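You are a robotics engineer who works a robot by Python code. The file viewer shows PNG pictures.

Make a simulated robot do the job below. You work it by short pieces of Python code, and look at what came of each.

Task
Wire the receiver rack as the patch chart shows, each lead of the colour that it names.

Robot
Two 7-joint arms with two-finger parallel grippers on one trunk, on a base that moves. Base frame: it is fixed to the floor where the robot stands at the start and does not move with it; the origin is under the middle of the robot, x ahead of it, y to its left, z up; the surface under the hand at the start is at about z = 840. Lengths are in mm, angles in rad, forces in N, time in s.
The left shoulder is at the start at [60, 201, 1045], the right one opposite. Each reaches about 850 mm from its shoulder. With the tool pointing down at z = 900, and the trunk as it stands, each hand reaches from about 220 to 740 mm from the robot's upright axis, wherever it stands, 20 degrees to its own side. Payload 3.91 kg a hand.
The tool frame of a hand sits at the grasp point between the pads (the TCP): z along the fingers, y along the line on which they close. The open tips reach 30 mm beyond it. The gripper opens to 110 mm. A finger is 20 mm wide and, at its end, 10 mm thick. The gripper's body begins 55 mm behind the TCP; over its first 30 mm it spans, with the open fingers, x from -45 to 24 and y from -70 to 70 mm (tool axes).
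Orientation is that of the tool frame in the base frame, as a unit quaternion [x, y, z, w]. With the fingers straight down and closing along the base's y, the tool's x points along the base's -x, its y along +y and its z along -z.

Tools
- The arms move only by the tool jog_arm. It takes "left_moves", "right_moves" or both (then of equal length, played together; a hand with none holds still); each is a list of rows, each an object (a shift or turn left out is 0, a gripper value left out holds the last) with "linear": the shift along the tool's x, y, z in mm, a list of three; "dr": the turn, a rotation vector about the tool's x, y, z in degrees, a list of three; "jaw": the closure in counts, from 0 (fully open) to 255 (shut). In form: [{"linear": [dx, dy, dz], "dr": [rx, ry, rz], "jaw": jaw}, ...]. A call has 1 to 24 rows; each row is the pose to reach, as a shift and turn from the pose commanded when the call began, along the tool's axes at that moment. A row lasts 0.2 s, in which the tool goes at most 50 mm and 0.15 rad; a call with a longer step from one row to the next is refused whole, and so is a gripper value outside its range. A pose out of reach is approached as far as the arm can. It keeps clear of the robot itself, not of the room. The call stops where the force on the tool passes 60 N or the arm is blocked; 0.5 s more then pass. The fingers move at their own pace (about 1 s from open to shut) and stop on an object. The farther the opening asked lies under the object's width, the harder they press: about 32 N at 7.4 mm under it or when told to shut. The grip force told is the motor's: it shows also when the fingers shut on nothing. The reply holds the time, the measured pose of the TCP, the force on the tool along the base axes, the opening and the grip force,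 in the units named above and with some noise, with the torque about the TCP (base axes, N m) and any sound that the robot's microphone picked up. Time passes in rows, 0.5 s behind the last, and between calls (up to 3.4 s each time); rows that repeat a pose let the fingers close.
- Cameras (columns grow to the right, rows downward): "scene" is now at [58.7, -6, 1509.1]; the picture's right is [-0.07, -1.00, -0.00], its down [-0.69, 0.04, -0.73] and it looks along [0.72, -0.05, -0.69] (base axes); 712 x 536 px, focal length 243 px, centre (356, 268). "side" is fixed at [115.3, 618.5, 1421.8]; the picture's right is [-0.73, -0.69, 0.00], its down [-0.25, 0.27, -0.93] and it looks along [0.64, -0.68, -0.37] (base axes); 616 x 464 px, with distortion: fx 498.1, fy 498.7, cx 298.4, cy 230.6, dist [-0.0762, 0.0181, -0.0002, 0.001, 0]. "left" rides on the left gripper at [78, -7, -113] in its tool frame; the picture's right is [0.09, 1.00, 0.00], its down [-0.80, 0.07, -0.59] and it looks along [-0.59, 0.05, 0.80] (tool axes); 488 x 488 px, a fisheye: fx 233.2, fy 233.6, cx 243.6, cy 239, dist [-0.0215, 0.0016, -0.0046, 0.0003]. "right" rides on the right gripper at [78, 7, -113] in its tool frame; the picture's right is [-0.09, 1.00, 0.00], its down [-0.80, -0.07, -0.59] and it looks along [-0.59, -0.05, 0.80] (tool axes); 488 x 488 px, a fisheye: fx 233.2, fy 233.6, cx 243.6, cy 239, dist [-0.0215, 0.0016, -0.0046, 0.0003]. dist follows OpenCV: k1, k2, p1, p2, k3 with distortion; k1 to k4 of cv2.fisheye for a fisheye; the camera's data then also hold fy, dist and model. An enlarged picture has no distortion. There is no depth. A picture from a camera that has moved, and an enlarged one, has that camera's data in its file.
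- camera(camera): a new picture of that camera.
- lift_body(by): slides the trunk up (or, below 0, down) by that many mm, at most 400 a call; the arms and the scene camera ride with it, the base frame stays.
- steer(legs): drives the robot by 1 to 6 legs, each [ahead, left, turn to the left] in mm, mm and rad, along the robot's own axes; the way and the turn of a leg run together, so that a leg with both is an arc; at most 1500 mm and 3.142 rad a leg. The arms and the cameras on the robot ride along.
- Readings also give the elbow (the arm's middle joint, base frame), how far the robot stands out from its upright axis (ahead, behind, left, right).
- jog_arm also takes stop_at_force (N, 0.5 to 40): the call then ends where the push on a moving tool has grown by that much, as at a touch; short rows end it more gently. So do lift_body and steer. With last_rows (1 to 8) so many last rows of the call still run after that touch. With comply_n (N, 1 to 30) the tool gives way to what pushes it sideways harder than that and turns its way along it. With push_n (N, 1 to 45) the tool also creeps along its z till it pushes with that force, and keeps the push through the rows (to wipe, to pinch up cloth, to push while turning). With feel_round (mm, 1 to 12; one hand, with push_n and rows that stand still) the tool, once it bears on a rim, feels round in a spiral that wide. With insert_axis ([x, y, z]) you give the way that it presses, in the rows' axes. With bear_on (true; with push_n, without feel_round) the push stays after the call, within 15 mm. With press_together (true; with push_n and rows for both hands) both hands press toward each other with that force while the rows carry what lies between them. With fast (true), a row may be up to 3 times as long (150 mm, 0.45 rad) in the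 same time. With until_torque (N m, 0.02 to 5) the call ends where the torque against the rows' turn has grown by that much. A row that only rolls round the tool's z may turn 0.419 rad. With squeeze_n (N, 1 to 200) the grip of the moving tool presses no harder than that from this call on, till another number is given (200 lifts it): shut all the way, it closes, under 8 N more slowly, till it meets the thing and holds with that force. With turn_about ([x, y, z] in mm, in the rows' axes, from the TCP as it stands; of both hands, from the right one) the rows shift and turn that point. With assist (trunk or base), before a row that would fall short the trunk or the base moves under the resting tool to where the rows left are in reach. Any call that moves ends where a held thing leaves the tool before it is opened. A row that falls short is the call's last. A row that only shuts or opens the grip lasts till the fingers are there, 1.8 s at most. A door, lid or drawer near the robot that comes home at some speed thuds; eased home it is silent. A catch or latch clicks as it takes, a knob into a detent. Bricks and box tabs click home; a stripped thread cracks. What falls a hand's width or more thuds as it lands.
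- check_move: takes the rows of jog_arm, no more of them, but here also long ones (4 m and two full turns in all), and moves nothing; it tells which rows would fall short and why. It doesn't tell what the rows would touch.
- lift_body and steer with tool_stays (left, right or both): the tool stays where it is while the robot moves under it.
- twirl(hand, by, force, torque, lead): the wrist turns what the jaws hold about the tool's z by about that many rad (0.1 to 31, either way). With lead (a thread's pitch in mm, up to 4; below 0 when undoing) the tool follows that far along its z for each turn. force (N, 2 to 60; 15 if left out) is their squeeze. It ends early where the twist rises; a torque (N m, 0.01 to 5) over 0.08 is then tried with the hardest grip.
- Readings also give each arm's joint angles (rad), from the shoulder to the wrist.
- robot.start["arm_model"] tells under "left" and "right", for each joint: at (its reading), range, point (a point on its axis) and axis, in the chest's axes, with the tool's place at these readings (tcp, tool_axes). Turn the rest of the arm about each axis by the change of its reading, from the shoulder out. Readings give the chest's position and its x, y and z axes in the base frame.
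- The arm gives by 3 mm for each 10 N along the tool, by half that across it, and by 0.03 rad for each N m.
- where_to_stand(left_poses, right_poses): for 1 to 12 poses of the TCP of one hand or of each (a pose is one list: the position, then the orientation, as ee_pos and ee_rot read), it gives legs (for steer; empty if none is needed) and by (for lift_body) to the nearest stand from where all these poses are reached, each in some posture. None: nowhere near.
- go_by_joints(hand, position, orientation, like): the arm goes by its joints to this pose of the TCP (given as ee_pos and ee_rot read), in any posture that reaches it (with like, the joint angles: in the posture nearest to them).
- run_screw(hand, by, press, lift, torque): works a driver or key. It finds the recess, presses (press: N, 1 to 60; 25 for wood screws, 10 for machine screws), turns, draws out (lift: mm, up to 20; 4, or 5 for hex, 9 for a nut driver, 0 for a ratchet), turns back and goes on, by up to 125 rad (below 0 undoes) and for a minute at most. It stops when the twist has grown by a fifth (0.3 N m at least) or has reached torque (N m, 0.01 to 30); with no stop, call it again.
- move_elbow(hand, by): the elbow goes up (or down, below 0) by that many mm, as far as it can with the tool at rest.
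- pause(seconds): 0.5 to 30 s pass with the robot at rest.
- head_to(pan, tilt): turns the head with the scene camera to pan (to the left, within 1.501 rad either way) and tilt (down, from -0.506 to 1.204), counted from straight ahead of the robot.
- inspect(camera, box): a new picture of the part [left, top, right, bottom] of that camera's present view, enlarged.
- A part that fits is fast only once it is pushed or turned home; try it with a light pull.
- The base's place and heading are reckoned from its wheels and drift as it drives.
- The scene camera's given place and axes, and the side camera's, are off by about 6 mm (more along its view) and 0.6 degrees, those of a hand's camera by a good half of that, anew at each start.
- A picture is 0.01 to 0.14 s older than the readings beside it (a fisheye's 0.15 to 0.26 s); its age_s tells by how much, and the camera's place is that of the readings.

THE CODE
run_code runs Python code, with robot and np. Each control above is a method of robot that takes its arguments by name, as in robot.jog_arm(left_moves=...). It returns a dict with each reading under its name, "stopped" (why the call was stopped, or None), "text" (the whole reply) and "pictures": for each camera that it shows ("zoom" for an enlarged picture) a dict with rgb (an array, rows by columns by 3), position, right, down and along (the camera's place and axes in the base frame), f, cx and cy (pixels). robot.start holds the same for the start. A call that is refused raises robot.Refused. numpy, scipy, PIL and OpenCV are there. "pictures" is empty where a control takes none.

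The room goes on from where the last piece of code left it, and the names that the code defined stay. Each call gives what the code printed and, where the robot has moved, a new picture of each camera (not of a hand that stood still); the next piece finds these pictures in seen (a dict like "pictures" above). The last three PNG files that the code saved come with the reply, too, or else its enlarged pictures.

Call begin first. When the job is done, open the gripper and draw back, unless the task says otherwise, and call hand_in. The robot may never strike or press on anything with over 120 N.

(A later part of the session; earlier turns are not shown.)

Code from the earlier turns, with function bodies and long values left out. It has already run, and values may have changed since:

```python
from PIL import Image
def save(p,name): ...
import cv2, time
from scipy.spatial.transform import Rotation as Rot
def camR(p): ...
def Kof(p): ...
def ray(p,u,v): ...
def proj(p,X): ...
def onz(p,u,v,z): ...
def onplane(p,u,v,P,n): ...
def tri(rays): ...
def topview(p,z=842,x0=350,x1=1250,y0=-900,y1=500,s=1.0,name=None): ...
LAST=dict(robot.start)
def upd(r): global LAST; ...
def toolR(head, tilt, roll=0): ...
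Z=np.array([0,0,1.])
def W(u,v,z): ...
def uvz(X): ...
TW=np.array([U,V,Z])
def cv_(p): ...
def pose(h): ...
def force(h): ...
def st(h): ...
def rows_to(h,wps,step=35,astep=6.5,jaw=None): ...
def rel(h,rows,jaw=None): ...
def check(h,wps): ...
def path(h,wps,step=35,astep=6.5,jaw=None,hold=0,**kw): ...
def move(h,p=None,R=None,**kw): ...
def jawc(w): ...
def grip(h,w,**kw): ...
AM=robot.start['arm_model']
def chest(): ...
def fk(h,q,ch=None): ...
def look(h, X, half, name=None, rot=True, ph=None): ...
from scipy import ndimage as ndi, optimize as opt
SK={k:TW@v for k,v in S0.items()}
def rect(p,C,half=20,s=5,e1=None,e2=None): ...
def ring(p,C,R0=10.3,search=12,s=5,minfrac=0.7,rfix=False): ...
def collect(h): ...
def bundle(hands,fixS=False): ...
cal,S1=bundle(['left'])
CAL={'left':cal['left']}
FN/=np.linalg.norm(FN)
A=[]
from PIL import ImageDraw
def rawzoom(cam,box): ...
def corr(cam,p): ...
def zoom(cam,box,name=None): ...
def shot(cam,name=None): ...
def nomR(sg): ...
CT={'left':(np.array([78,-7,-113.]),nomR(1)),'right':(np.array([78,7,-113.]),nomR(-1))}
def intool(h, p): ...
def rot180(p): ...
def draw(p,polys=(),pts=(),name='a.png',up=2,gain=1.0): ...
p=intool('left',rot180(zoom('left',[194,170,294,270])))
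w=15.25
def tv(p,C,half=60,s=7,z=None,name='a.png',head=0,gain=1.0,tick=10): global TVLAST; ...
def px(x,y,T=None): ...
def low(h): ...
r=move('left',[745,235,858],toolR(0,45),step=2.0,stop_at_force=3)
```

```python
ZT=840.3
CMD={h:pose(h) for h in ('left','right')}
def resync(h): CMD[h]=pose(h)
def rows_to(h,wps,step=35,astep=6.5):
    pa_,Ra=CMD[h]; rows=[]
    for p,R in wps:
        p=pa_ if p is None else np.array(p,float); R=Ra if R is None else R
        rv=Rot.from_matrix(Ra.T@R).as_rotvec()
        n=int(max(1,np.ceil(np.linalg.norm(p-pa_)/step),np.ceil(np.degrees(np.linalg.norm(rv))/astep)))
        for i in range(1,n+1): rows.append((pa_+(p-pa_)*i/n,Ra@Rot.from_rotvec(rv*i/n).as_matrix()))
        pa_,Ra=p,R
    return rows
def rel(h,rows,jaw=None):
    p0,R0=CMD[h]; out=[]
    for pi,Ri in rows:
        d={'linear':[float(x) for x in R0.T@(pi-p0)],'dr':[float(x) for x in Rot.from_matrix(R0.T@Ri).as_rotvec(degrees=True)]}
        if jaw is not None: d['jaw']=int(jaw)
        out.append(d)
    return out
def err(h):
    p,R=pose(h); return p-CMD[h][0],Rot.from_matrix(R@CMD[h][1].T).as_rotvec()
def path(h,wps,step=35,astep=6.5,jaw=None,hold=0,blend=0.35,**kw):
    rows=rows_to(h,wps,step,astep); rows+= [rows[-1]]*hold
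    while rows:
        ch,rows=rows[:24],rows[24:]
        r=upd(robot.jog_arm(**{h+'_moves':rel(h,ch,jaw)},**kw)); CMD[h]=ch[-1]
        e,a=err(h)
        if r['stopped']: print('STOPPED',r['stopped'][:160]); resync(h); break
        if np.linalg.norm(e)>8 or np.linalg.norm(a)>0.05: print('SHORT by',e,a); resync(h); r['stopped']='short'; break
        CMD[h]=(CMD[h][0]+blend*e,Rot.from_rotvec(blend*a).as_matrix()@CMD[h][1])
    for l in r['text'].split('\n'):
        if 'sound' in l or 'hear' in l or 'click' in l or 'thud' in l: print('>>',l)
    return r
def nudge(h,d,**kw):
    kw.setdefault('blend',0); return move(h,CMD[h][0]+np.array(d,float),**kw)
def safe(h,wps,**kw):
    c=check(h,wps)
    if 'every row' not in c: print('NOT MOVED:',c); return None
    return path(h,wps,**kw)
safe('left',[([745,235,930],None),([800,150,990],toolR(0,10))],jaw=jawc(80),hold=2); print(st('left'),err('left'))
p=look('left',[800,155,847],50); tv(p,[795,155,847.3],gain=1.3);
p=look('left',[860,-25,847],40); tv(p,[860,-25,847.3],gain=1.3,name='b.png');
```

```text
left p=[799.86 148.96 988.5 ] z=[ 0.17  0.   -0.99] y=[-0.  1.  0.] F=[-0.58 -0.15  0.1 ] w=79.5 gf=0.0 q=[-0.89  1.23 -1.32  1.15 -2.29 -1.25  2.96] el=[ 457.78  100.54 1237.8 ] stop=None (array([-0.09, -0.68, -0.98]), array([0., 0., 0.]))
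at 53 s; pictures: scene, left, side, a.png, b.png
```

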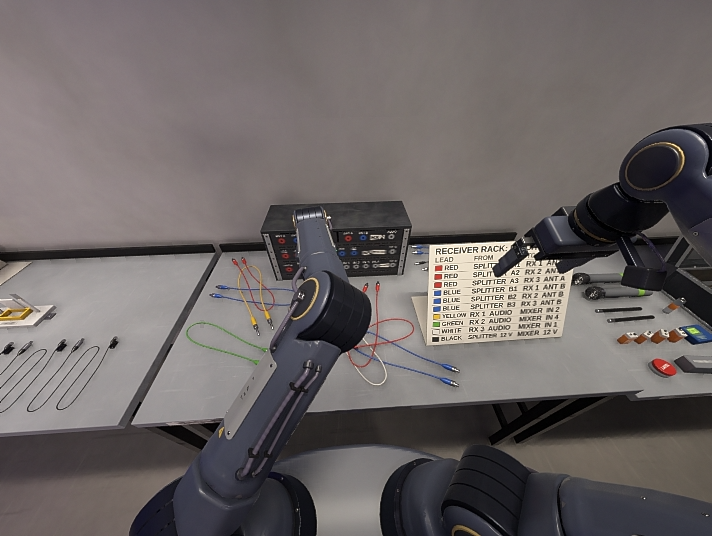

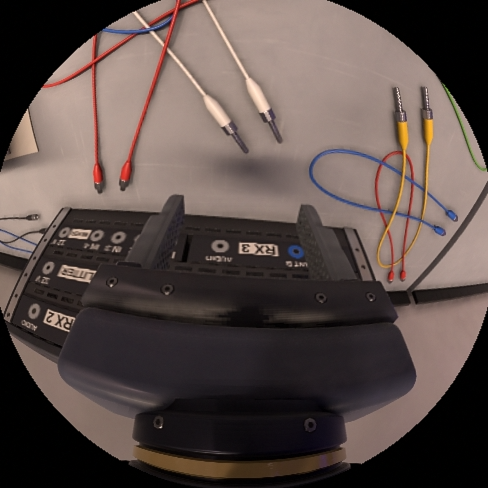

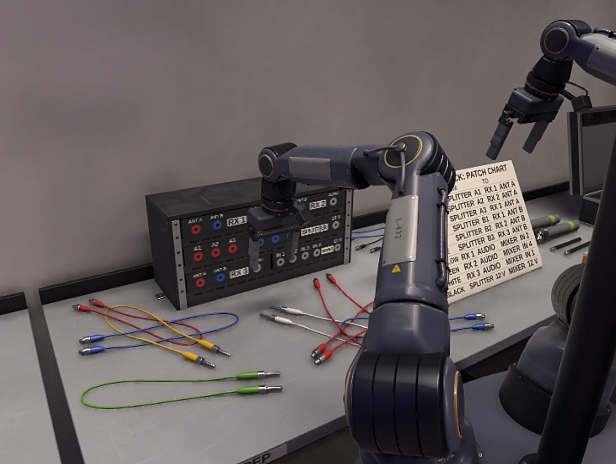

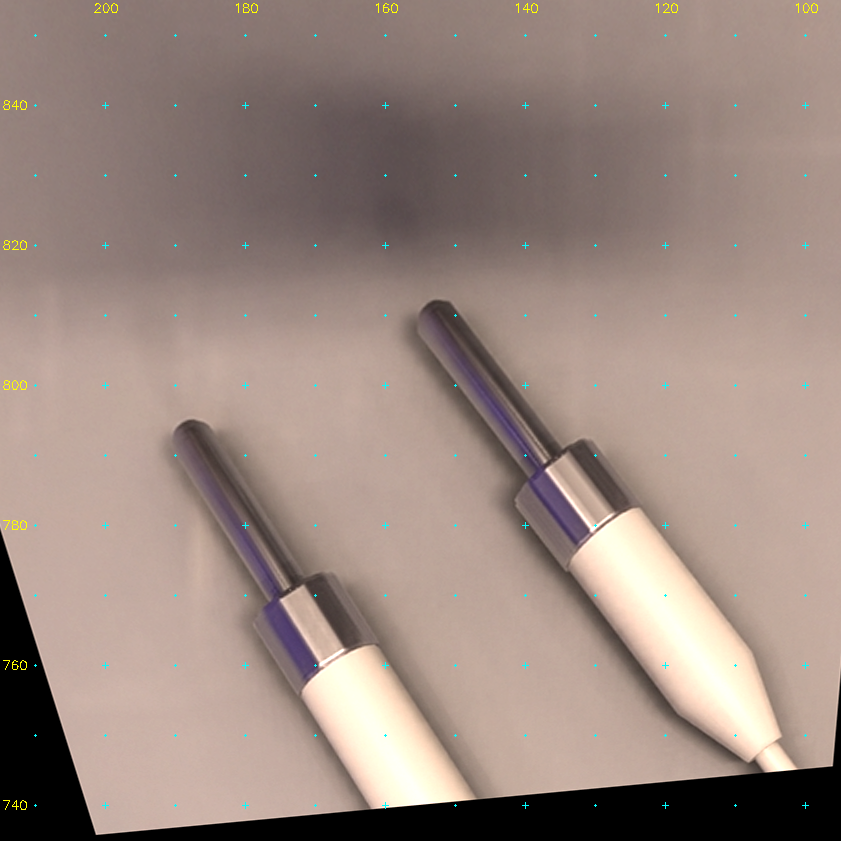

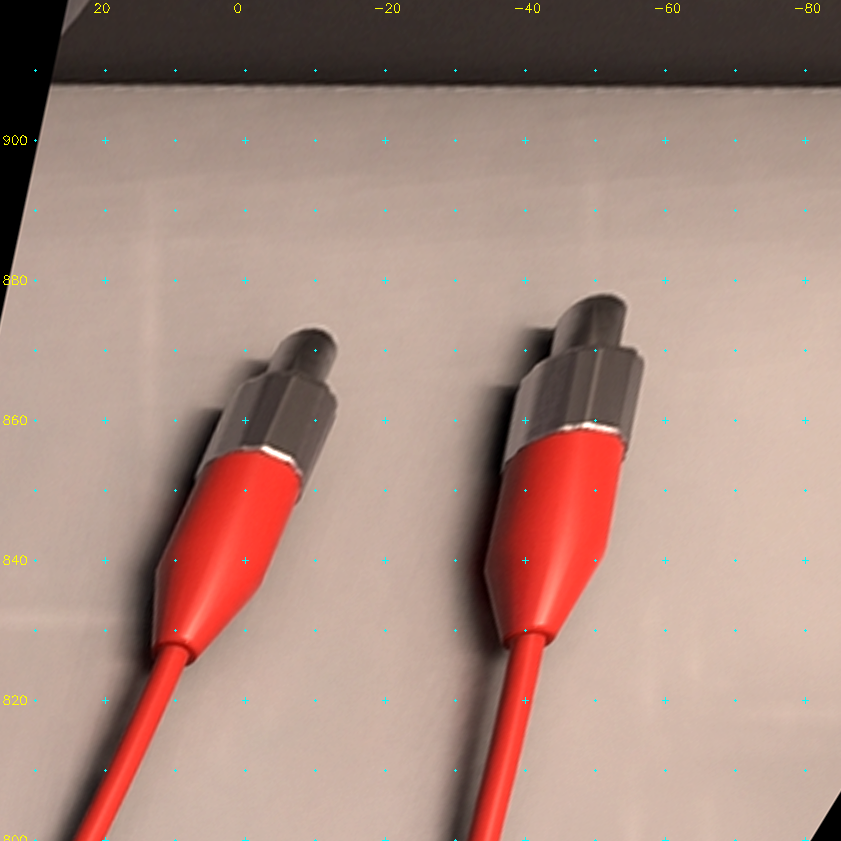

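```python
def ik(h,p,R,q0,sw=None,ch=None):
    rg=np.array(AM[h]['range']); lo,hi=rg[:,0]+0.02,rg[:,1]-0.02; q0=np.clip(np.array(q0,float),lo+1e-3,hi-1e-3); ch=ch or chest()
    def f(q):
        pp,RR,pts=fk(h,q,ch); r=[*(pp-p),*(Rot.from_matrix(RR@R.T).as_rotvec()*300),*((q-q0)*0.3)]
        if sw is not None: r.append((swivel(pts)-sw)*3)
        return r
    s=opt.least_squares(f,q0,bounds=(lo,hi)); return s.x,float(np.linalg.norm(s.fun[:6]))
def swivel(pts):
    a=pts[5]-pts[1]; a/=np.linalg.norm(a); up=Z-a*a[2]; up/=np.linalg.norm(up); lf=np.cross(up,a); e=pts[3]-pts[1]
    return np.degrees(np.arctan2(e@lf,e@up))   # + = elbow to the left
def sw_now(h): return swivel(fk(h,LAST[h+'_joint angles'])[2])
def byjoints(h,p,R,q):
    r=upd(robot.go_by_joints(hand=h,position=list(TW.T@np.array(p,float)),orientation=list(Rot.from_matrix(TW.T@R).as_quat()),like=[float(x) for x in q]))
    CMD[h]=(np.array(p,float),R); e,a=err(h)
    if r['stopped'] or np.linalg.norm(e)>5: print('byjoints',r['stopped'],e); resync(h)
    return r
QL=[-0.3,0.5,0.2,1.9,-1.3,0.5,1.3]
print(sw_now('left'))
for p_,hd in (([750,150,870],30),([870,130,920],0),([870,275,920],0),([870,-40,920],0),([870,130,1050],0),([700,200,1020],0)):
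    for sw in (0,20,40):
        q,e=ik('left',np.array(p_,float),toolR(hd,45),QL,sw); print(p_,sw,q,round(e,1),fk('left',q)[2][3])
```

```text
-48.483544987680986
[750, 150, 870] 0 [-0.74  1.04 -0.35  1.71 -1.4   0.67  2.24] 0.0 [ 472.24  165.49 1272.66]
[750, 150, 870] 20 [-0.44  1.    0.05  1.71 -1.63  0.94  2.26] 0.0 [ 513.25  238.54 1257.94]
[750, 150, 870] 40 [-0.16  1.06  0.44  1.71 -1.83  1.21  2.21] 0.0 [ 547.54  303.8  1215.51]
[870, 130, 920] 0 [-0.56  1.01 -0.39  1.41 -1.11  0.26  1.33] 0.0 [ 498.64  207.4  1265.09]
[870, 130, 920] 20 [-0.31  0.97  0.02  1.41 -1.52  0.49  1.5 ] 0.0 [ 522.34  275.16 1252.45]
[870, 130, 920] 40 [-0.06  1.02  0.43  1.41 -1.76  0.72  1.47] 0.0 [ 544.17  334.41 1216.04]
[870, 275, 920] 0 [-0.35  0.87 -0.46  1.53 -0.71  0.03  0.74] 0.0 [ 498.92  282.35 1279.69]
[870, 275, 920] 20 [-0.05  0.81 -0.    1.53 -1.61  0.28  1.39] 0.0 [ 501.98  359.05 1266.17]
[870, 275, 920] 40 [ 0.26  0.87  0.46  1.53 -1.78  0.53  1.31] 0.0 [ 505.86  426.46 1227.24]
[870, -40, 920] 0 [-0.73  1.29 -0.3   0.98 -0.84  0.58  1.21] 0.0 [ 498.3   119.76 1207.73]
[870, -40, 920] 20 [-0.57  1.27  0.06  0.98 -1.26  0.73  1.35] 0.0 [ 528.62  162.24 1198.53]
[870, -40, 920] 40 [-0.41  1.31  0.42  0.98 -1.59  0.89  1.39] 0.0 [ 555.83  199.22 1172.05]
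[870, 130, 1050] 0 [-0.67  0.83 -0.46  1.3  -0.51  0.48  0.7 ] 0.0 [ 451.51  223.49 1312.23]
[870, 130, 1050] 20 [-0.4   0.78  0.02  1.3  -1.04  0.64  1.  ] 0.0 [ 476.47  285.9  1300.9 ]
[870, 130, 1050] 40 [-0.13  0.83  0.49  1.3  -1.39  0.84  1.11] 0.0 [ 504.93  338.56 1268.3 ]
[700, 200, 1020] 0 [-1.05  0.47 -0.8   2.06 -1.22  0.22  1.42] 0.0 [ 332.49  267.19 1372.94]
[700, 200, 1020] 20 [-0.39  0.36  0.01  2.06 -1.53  0.52  1.58] 0.0 [ 365.7   356.41 1357.32]
[700, 200, 1020] 40 [ 0.27  0.48  0.82  2.06 -1.68  0.84  1.57] 0.0 [ 406.48  431.39 1312.33]
at 53 s; pictures: none, as the robot has not moved
```

```python
def jpath(h,q1,n=8):
    q0=np.array(LAST[h+'_joint angles'])
    return np.array([fk(h,q0+(q1-q0)*t)[0] for t in np.linspace(0,1,n)])
safe('left',[([700,200,1090],toolR(0,20))]); print(st('left'))
q,e=ik('left',np.array([700,200,1090.]),toolR(15,40),QL,35); print(q,e); J=jpath('left',q); print(J)
if J[:,0].max()<830 and J[:,2].min()>950: byjoints('left',[700,200,1090],toolR(15,40),q); print(st('left'),sw_now('left'))
```

```text
left p=[ 700.71  198.38 1089.4 ] z=[ 0.34  0.   -0.94] y=[0. 1. 0.] F=[0.63 0.36 0.4 ] w=79.5 gf=0.1 q=[-1.28  1.03 -1.66  1.6  -2.31 -1.18  2.75] el=[ 338.17   89.19 1301.4 ] stop=None
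[ 0.01  0.39  0.68  1.83 -1.27  1.08  1.44] 0.0003086022924677432
[[ 699.3   198.06 1088.69]
 [ 751.38  175.09 1026.11]
 [ 784.76  153.53  992.62]
 [ 803.55  143.08  986.13]
 [ 806.66  146.51  998.83]
 [ 791.11  160.39 1023.37]
 [ 755.29  179.41 1054.89]
 [ 700.    200.   1090.  ]]
left p=[ 700.07  200.49 1089.4 ] z=[ 0.63  0.17 -0.76] y=[-0.26  0.97  0.  ] F=[0.46 0.22 0.  ] w=79.5 gf=0.1 q=[-0.04  0.38  0.61  1.84 -1.26  1.06  1.45] el=[ 379.37  392.33 1343.2 ] stop=None 33.26467547874054
at 59 s; pictures: scene, left, side
```

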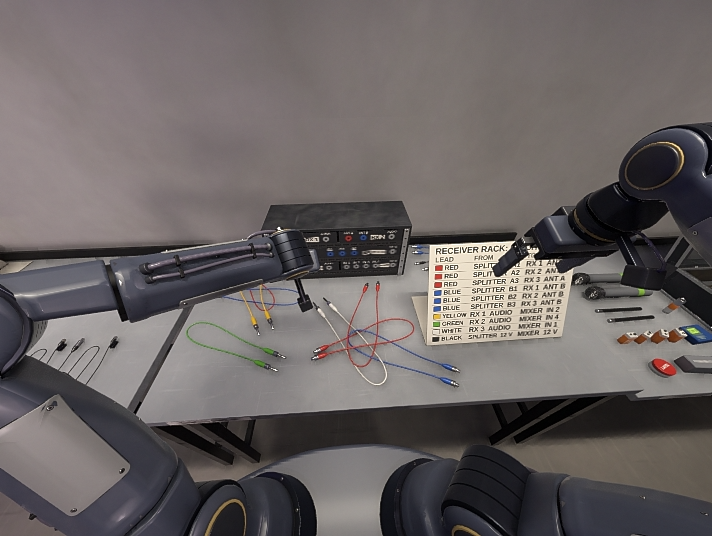

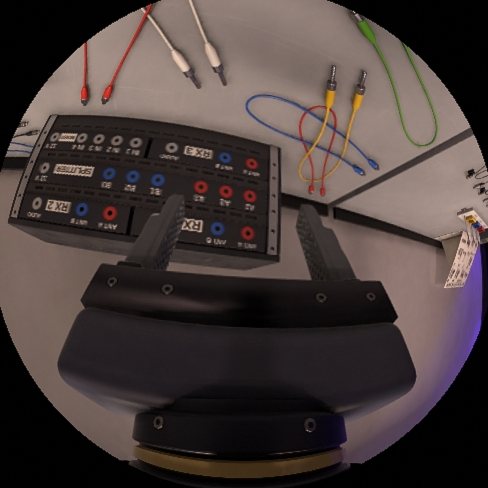

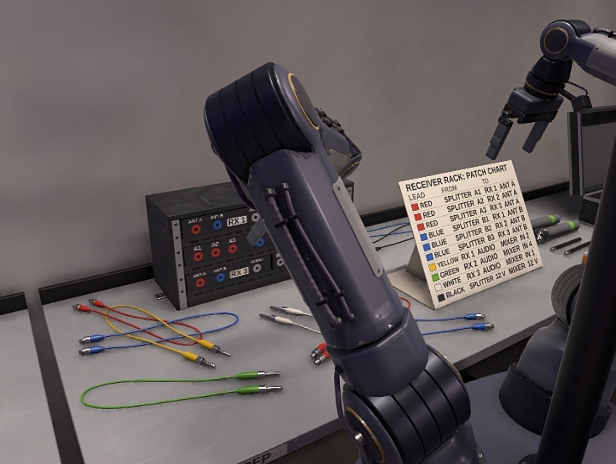

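```python
KIND={'jack':dict(r=6.5,pin=28.5,L=51,g=22),'bnc':dict(r=7.5,pin=10,L=39,g=19),'dc':dict(r=6,pin=10,L=42,g=19)}
def hv(hd): return np.array([np.cos(np.radians(hd)),np.sin(np.radians(hd)),0])
def plug(front,tail):
    d=np.array(front)-np.array(tail); return np.array(front,float),float(np.degrees(np.arctan2(d[1],d[0])))
def gpose(front,hd,kind,tilt=45,clear=0.8,g=None):
    K=KIND[kind]; G=np.array(front,float)-hv(hd)*(g or K['g']); G[2]=ZT+K['r']
    R=toolR(hd,tilt); corner=R@np.array([10,0,30.]); t=np.radians(tilt); dep=K['r']-clear
    mid=0.5*(min(dep/np.tan(t),20*np.cos(t))-dep*np.tan(t)) if tilt>1 else 10
    p=G-hv(hd)*mid-corner; p[2]=ZT+clear-corner[2]
    return p,R
def plugpoly(front,a,kind,n=None):
    K=KIND[kind]; a=np.array(a,float); n=np.cross(Z,a) if n is None else n; n=n/np.linalg.norm(n); r=K['r']; rp={'jack':3.1,'bnc':4.6,'dc':2.8}[kind]
    pr=[(K['pin'],0),(K['pin'],rp),(0,rp),(0,r),(-K['L']+13,r),(-K['L'],2.8),(-K['L'],0)]
    return [front+a*x+n*y for x,y in pr]+[front+a*x-n*y for x,y in pr[::-1]]
T=(np.array([795,155,847.3]),60,7)
F,hd=plug(px(547,468,T),px(766,750,T)); hd=36.4; print(F,hd)
p,R=gpose(F,hd,'jack'); print(p)
safe('left',[(p+[0,0,90],R),(p+[0,0,25],R)],jaw=jawc(30),hold=2); print(st('left'),sw_now('left'),err('left'))
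ph=look('left',F,50); F[2]=ZT+6.5; draw(ph,[plugpoly(F,hv(hd),'jack')],gain=1.5);
```

```text
[788.14 136.86 847.3 ] 36.4
[759.05 115.41 869.38]
left p=[757.41 115.46 892.9 ] z=[ 0.57  0.42 -0.7 ] y=[-0.59  0.8   0.  ] F=[-0.41 -0.    0.4 ] w=30.5 gf=0.0 q=[-0.33  1.08  0.36  1.55 -1.62  1.26  2.19] el=[ 538.35  257.78 1225.3 ] stop=None 35.32647384427056 (array([-1.07,  0.03, -0.96]), array([ 0., -0.,  0.]))
at 61 s; pictures: scene, left, side, a.png
```

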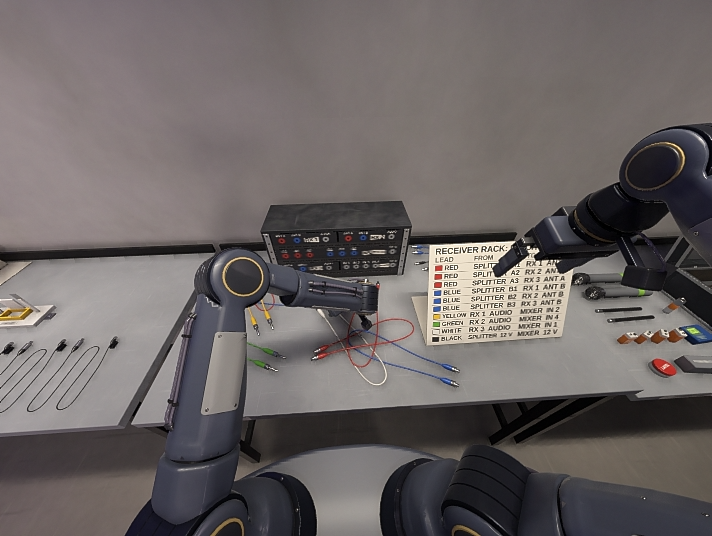

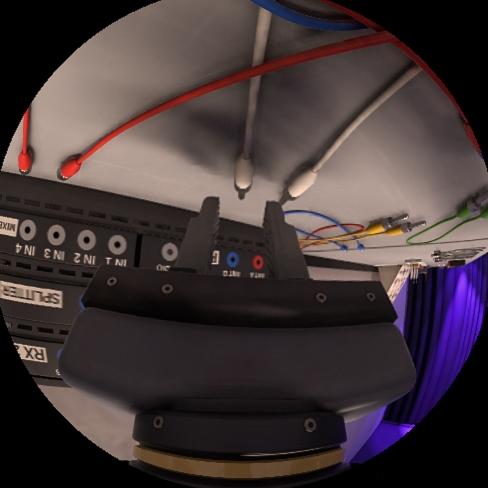

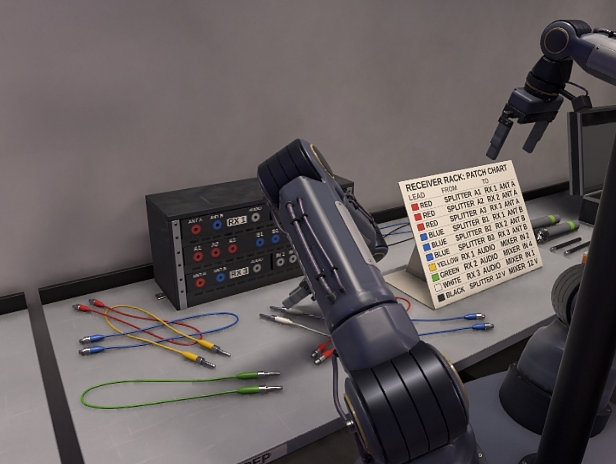

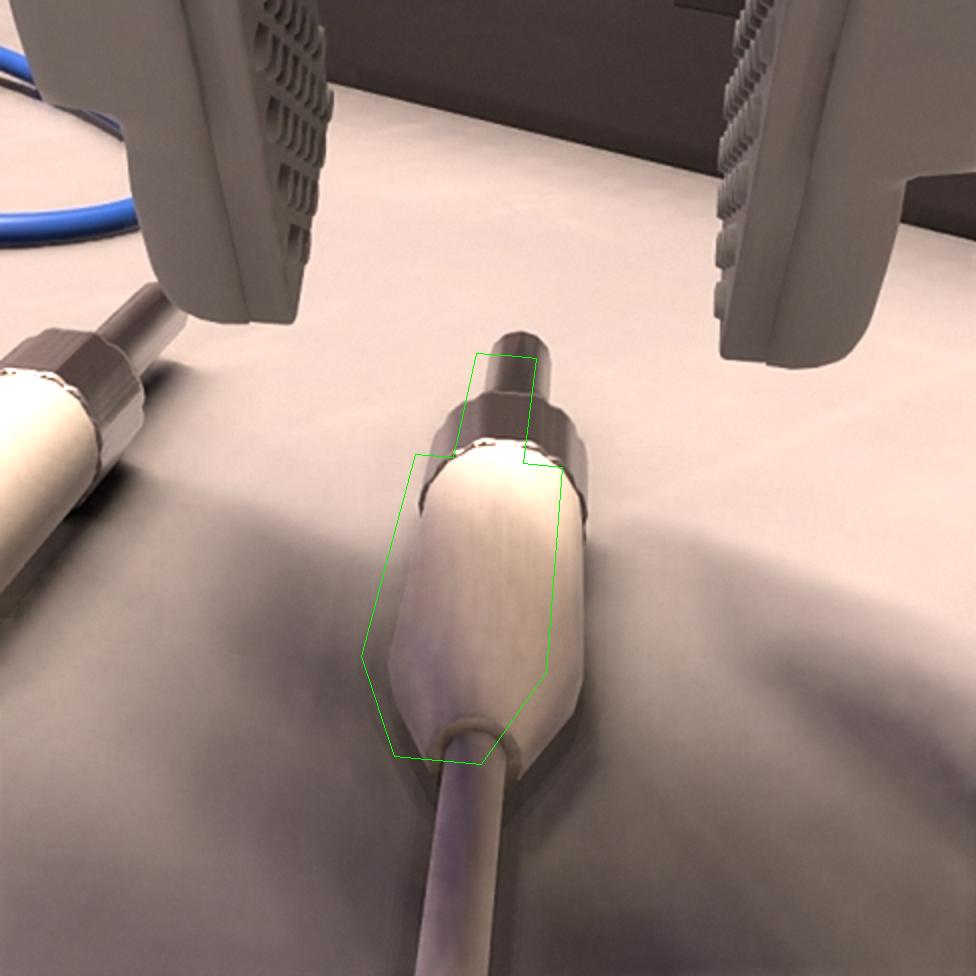

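```python
def descend(h,p,R=None,back=0.6):
    p=np.array(p,float)
    move(h,p+[0,0,5],R,step=8)
    r=move(h,p-[0,0,3],R,step=0.8,stop_at_force=2.5)
    print('touch' if r['stopped'] else 'no touch',round(low(h),1))
    if r['stopped']: nudge(h,[0,0,back])
def handshot(h,name='a.png',box=None,gain=1.5,polys=(),pts=()):
    box=box or ([204,160,284,240] if h=='left' else [204,160,284,240])
    p=intool(h,rot180(zoom(h,box))); draw(p,polys,pts,name=name,gain=gain); return p
p=p+np.cross(Z,hv(hd))*-1.0
descend('left',p,R); print(st('left'))
grip('left',0); print(st('left'))
p1=handshot('left','a.png')
nudge('left',[0,0,30],step=6,hold=1); print(st('left'))
p2=handshot('left','b.png')
```

```text
STOPPED stopped in row 10 (left hand): the force on the tool changed by as much as was asked; the commanded pose now lies on the row's line, as far along as the tool go
touch 839.1
left p=[759.43 114.01 867.4 ] z=[ 0.57  0.42 -0.7 ] y=[-0.59  0.81 -0.  ] F=[ 0.   -0.41  0.6 ] w=30.5 gf=0.1 q=[-0.31  1.14  0.35  1.54 -1.67  1.25  2.23] el=[ 544.78  252.69 1209.  ] stop=None
left p=[759.98 115.08 868.5 ] z=[ 0.57  0.41 -0.71] y=[-0.59  0.81 -0.01] F=[0.65 0.27 0.8 ] w=12.6 gf=31.6 q=[-0.3   1.13  0.36  1.54 -1.67  1.25  2.23] el=[ 547.3   254.97 1210.  ] stop=None
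left p=[760.54 115.32 899.4 ] z=[ 0.57  0.42 -0.71] y=[-0.59  0.81 -0.  ] F=[-0.34 -0.29 -0.3 ] w=12.6 gf=31.7 q=[-0.31  1.07  0.37  1.55 -1.62  1.26  2.17] el=[ 536.85  259.26 1227.4 ] stop=None
at 67 s; pictures: scene, left, side, a.png, b.png
```

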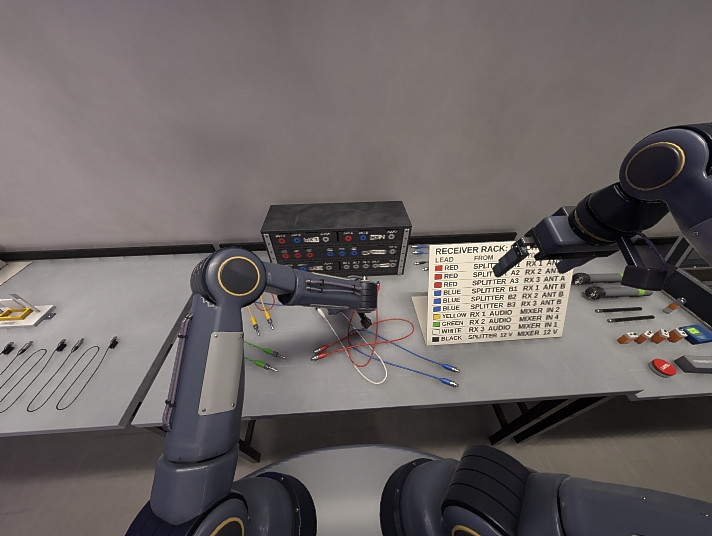

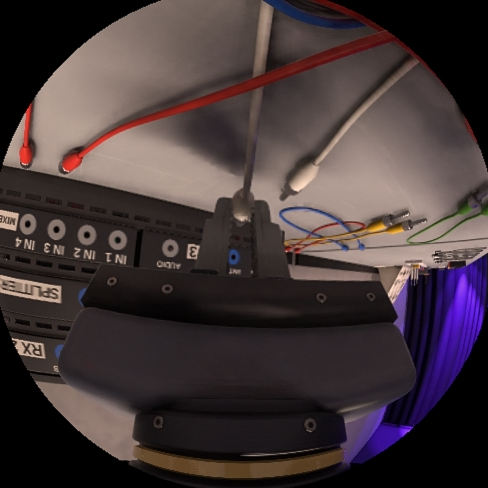

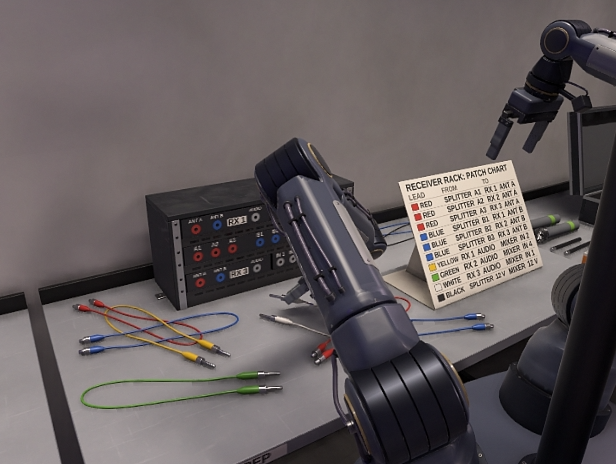

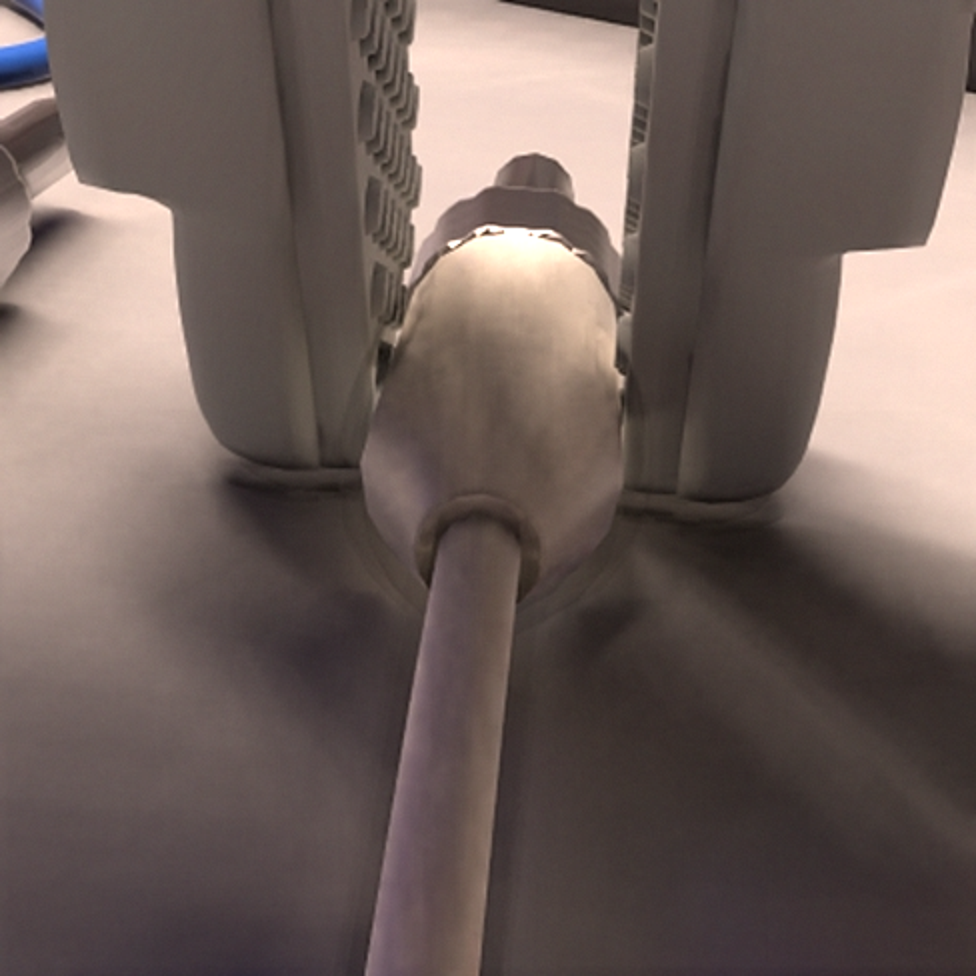

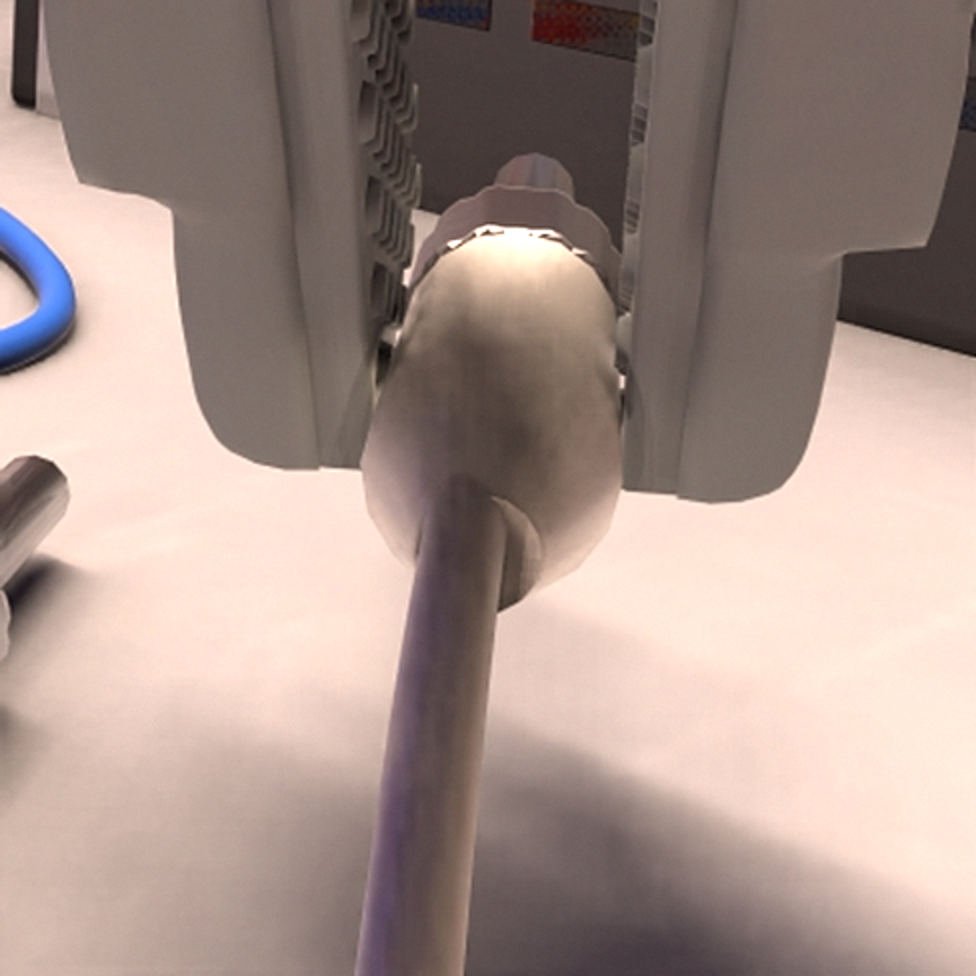

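```python
KIND['jack'].update(rp=3.15,rt=2.8,cyl=38); KIND['bnc'].update(rp=4.6,rt=3,cyl=27); KIND['dc'].update(rp=2.8,rt=2.6,cyl=30)
HELD={}
def nominal(kind,tilt=45,clear=0.6,g=None,y=-0.7):
    K=KIND[kind]; p,R=gpose([0,0,0],0,kind,tilt,clear,g)
    f=R.T@(np.array([0,0,ZT+K['r']])-p); f[1]=y
    return dict(kind=kind,front=f,a=R.T@np.array([1.,0,0]),up=R.T@Z)
def circles(H):
    K=KIND[H['kind']]; a=H['a']; up=H['up']-a*(a@H['up']); up/=np.linalg.norm(up); n=np.cross(up,a); t=np.linspace(0,2*np.pi,37)
    return [H['front']+a*x+r*(np.outer(np.cos(t),up)+np.outer(np.sin(t),n)) for x,r in [(K['pin']-1,K['rp']),(0,K['r']+0.2),(-12,K['r']+0.2),(-K['cyl'],K['r']),(-K['L'],K['rt'])]]
def adj(H,along=0,y=0,up=0,pitch=0,yaw=0):
    G=dict(H); n=np.cross(H['up'],H['a']); c=H['front']-H['a']*KIND[H['kind']]['g']
    M=(Rot.from_rotvec(-n*np.radians(pitch))*Rot.from_rotvec(H['up']*np.radians(yaw))).as_matrix()
    G['front']=c+M@(H['front']-c)+H['a']*along+n*y+H['up']*up; G['a']=M@H['a']; G['up']=M@H['up']; return G
H=nominal('jack'); print(H)
draw(p2,circles(H),gain=1.5);
```

```text
{'kind': 'jack', 'front': array([-9.73, -0.7 , 41.38]), 'a': array([-0.71,  0.  ,  0.71]), 'up': array([-0.71,  0.  , -0.71])}
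at 67 s; pictures: a.png
```

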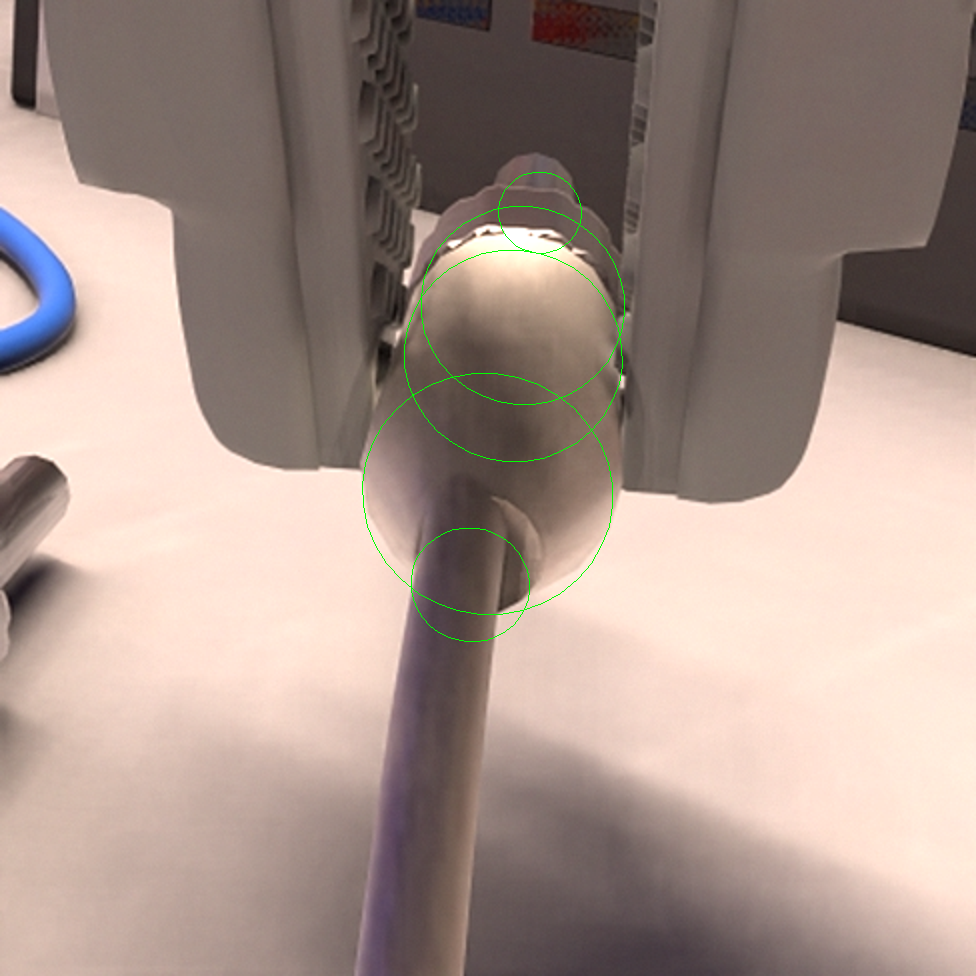

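```python
KIND['jack']['r']=6.7
def fitH(H0,p,tip=None,collar=None,rear=None,tail=None,up=2,sig=(2,1,1.2,1.5,1.0)):
    K=KIND[H0['kind']]
    def f(x):
        H=adj(H0,*x); r=[]
        for obs,(al,rad) in ((tip,(K['pin']-1,K['rp'])),(collar,(0,K['r']+0.2)),(rear,(-12,K['r']+0.2)),(tail,(-K['L'],0))):
            if obs is None: continue
            c=(proj(p,H['front']+H['a']*al+H['up']*rad)+0.5)*up
            if rad>0:
                c0=(proj(p,H['front']+H['a']*al)+0.5)*up; c=c0-np.array([0,np.linalg.norm(c-c0)])
            r+=list((c-np.array(obs))/3)
        return np.r_[r,np.array(x)/np.array(sig)]
    s=opt.least_squares(f,np.zeros(5)); print('adj along,y,up,pitch,yaw',s.x,'res',s.fun[:-5]); return adj(H0,*s.x)
H=fitH(nominal('jack'),p2,tip=(534,153),collar=(520,185),rear=(512,227),tail=(478,553)); HELD['left']=H
draw(p2,circles(H),gain=1.5,name='b.png')
def ipose(h,S,gap,roll=0,H=None):
    # TCP pose that puts the plug's tip `gap` before socket S, on its axis
    H=H or HELD[h]; K=KIND[H['kind']]; a=H['a']; up=H['up']-a*(a@H['up']); up/=np.linalg.norm(up)
    A=np.array([a,np.cross(up,a),up]).T; B=np.array([FN,np.cross(Z,FN),Z]).T
    R=Rot.from_rotvec(FN*np.radians(roll)).as_matrix()@B@A.T
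    return np.array(S)-FN*gap-R@(H['front']+a*K['pin']),R
p,R=ipose('left',SK['I1'],25); print(p,R)
safe('left',[(CMD['left'][0]+[0,0,20],None),(p-FN*15,R),(p,R)],step=10,astep=3,hold=2); print(st('left'),err('left'))
ph=handshot('left','a.png',box=[194,160,294,260])
```

```text
adj along,y,up,pitch,yaw [ 1.65  0.1   0.73 -0.01  0.56] res [ 0.05  0.68 -0.02 -0.41  0.1  -0.55 -0.09  0.38]
[820.47  66.9  918.88] [[-0.71  0.02  0.71]
 [ 0.02  1.   -0.02]
 [-0.71  0.   -0.71]]
left p=[821.76  68.36 919.4 ] z=[ 0.7  -0.01 -0.71] y=[ 0.02  1.   -0.  ] F=[-0.17  0.68  0.2 ] w=12.6 gf=31.8 q=[-0.19  1.02  0.43  1.51 -1.8   0.81  1.64] el=[ 541.82  298.74 1230.1 ] stop=None (array([0.84, 0.95, 0.34]), array([-0.,  0.,  0.]))
at 72 s; pictures: scene, left, side, b.png, a.png
```

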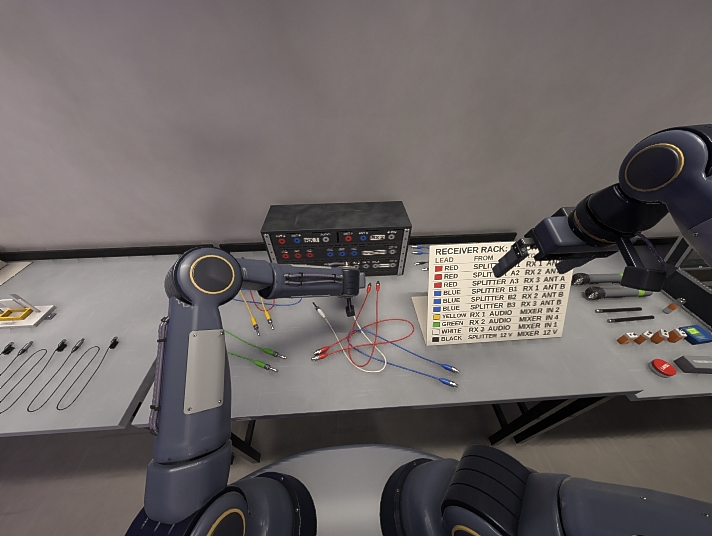

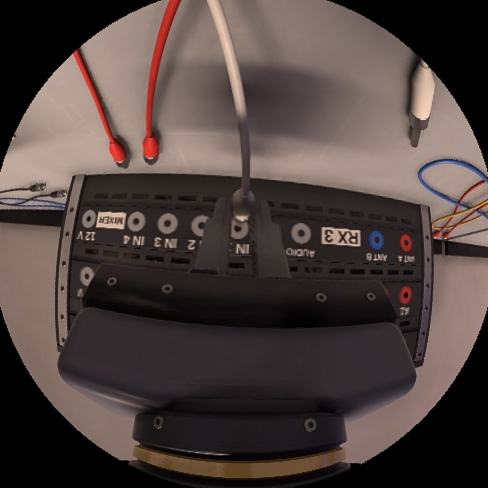

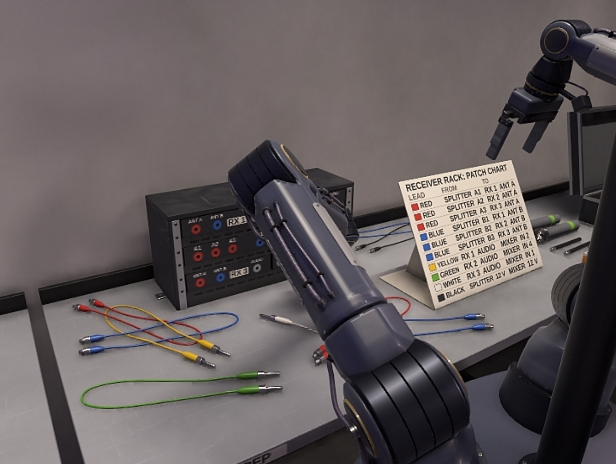

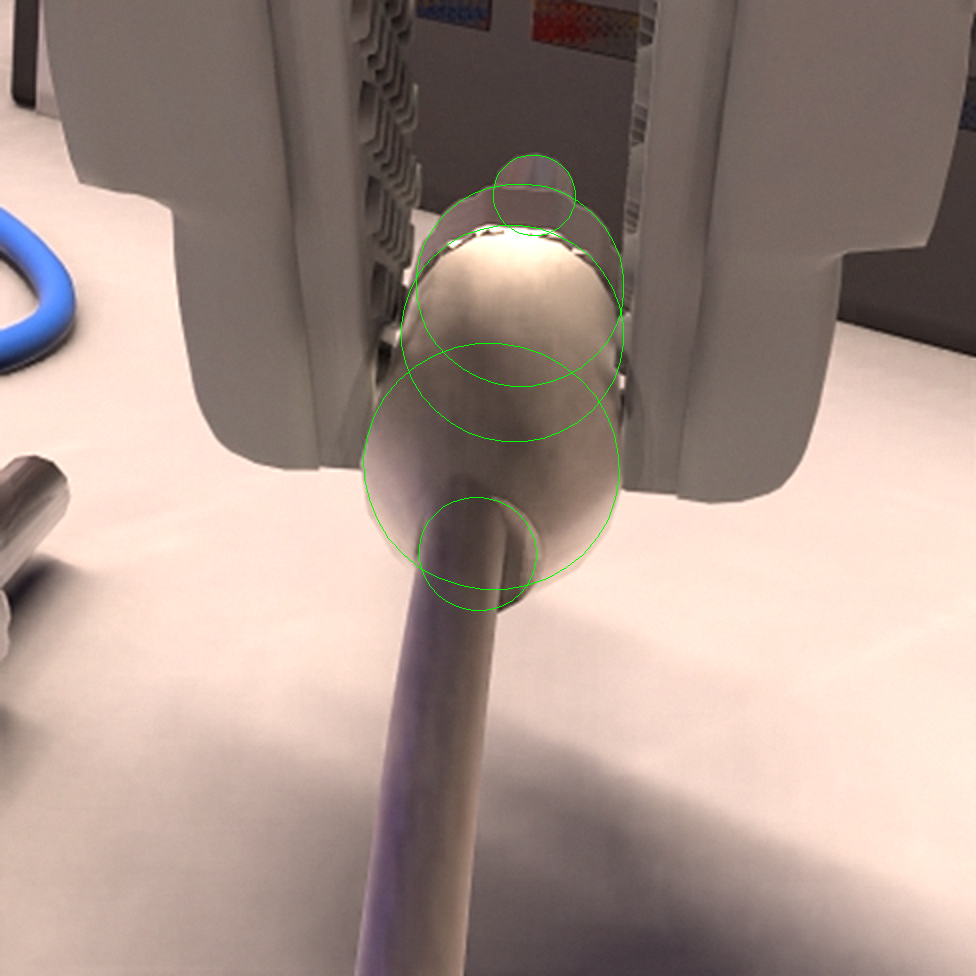

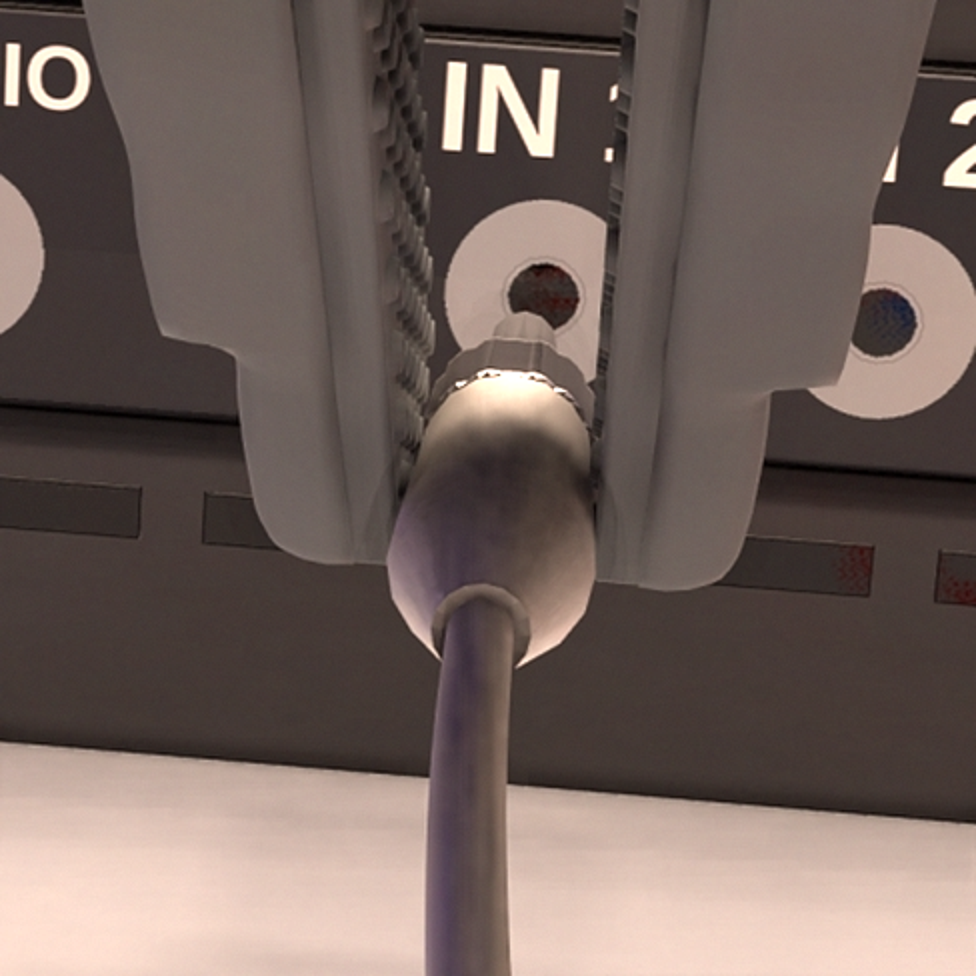

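```python
def tool2pic(h,pw):
    pt=intool(h,pw); M=camR(pw)@camR(pt).T; return (lambda X:M@(np.array(X)-pt['position'])+pw['position']),M
def offset(h,k,name=None,verbose=True):
    H=HELD[h]; K=KIND[H['kind']]
    pw=rot180(zoom(h,[194,160,294,260])); T,M=tool2pic(h,pw); tip=T(H['front']+H['a']*K['pin']); a=M@H['a']
    o=ring(pw,SK[k],R0=10.5,search=4,minfrac=0.22,rfix=True)
    p2=rot180(zoom(h,[124,130,364,320])); T2,_=tool2pic(h,p2); tip2=T2(H['front']+H['a']*K['pin']); ds=[]
    for kk in SK:
        if kk==k or np.linalg.norm(SK[kk]-SK[k])>125: continue
        c=proj(p2,SK[kk])
        if not(15<c[0]<p2['rgb'].shape[1]-15 and 15<c[1]<p2['rgb'].shape[0]-15): continue
        oo=ring(p2,SK[kk],R0=10.5,search=4,minfrac=0.7,rfix=True)
        if oo: ds.append(oo[0]-SK[kk]+SK[k]-tip2)
    d2=np.median(ds,0) if ds else None
    d=o[0]-tip if o else d2
    if d is None: print('no ring seen'); d=SK[k]-tip
    gap=d@FN; lat=d-FN*gap
    if verbose: print(k,'gap %.1f'%gap,'lat',lat[1:],'frac',None if not o else round(o[2],2),'nb',len(ds),None if d2 is None else (d2-FN*(d2@FN))[1:],'axis err deg',np.degrees(a-FN)[1:])
    if name:
        t=np.linspace(0,2*np.pi,37); S=tip+d
        draw(pw,[S+10.5*(np.outer(np.cos(t),Z)+np.outer(np.sin(t),np.cross(Z,FN)))]+[np.array([T(x) for x in c]) for c in circles(H)],name=name,gain=1.5)
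    return gap,lat
g,l=offset('left','I1'); nudge('left',l+FN*(g-12),step=5,hold=2)
g,l=offset('left','I1'); nudge('left',l+FN*(g-4),step=4,hold=2)
g,l=offset('left','I1','a.png'); print(st('left'))
```

```text
I1 gap 23.1 lat [-0.99 -0.03] frac 0.53 nb 3 [-0.79 -0.27] axis err deg [ 0.08 -0.35]
I1 gap 14.8 lat [0.31 0.76] frac 0.51 nb 3 [-0.13  0.26] axis err deg [ 0.19 -0.26]
I1 gap 2.9 lat [ 0.19 -0.  ] frac 0.39 nb 4 [ 0.25 -0.27] axis err deg [ 0.21 -0.24]
left p=[842.11  66.55 919.5 ] z=[ 0.7  -0.01 -0.71] y=[ 0.02  1.   -0.  ] F=[-0.17 -0.15  0.3 ] w=12.6 gf=32.1 q=[-0.19  1.06  0.43  1.42 -1.76  0.79  1.57] el=[ 546.94  298.89 1219.5 ] stop=None
at 74 s; pictures: scene, left, side, a.png
```

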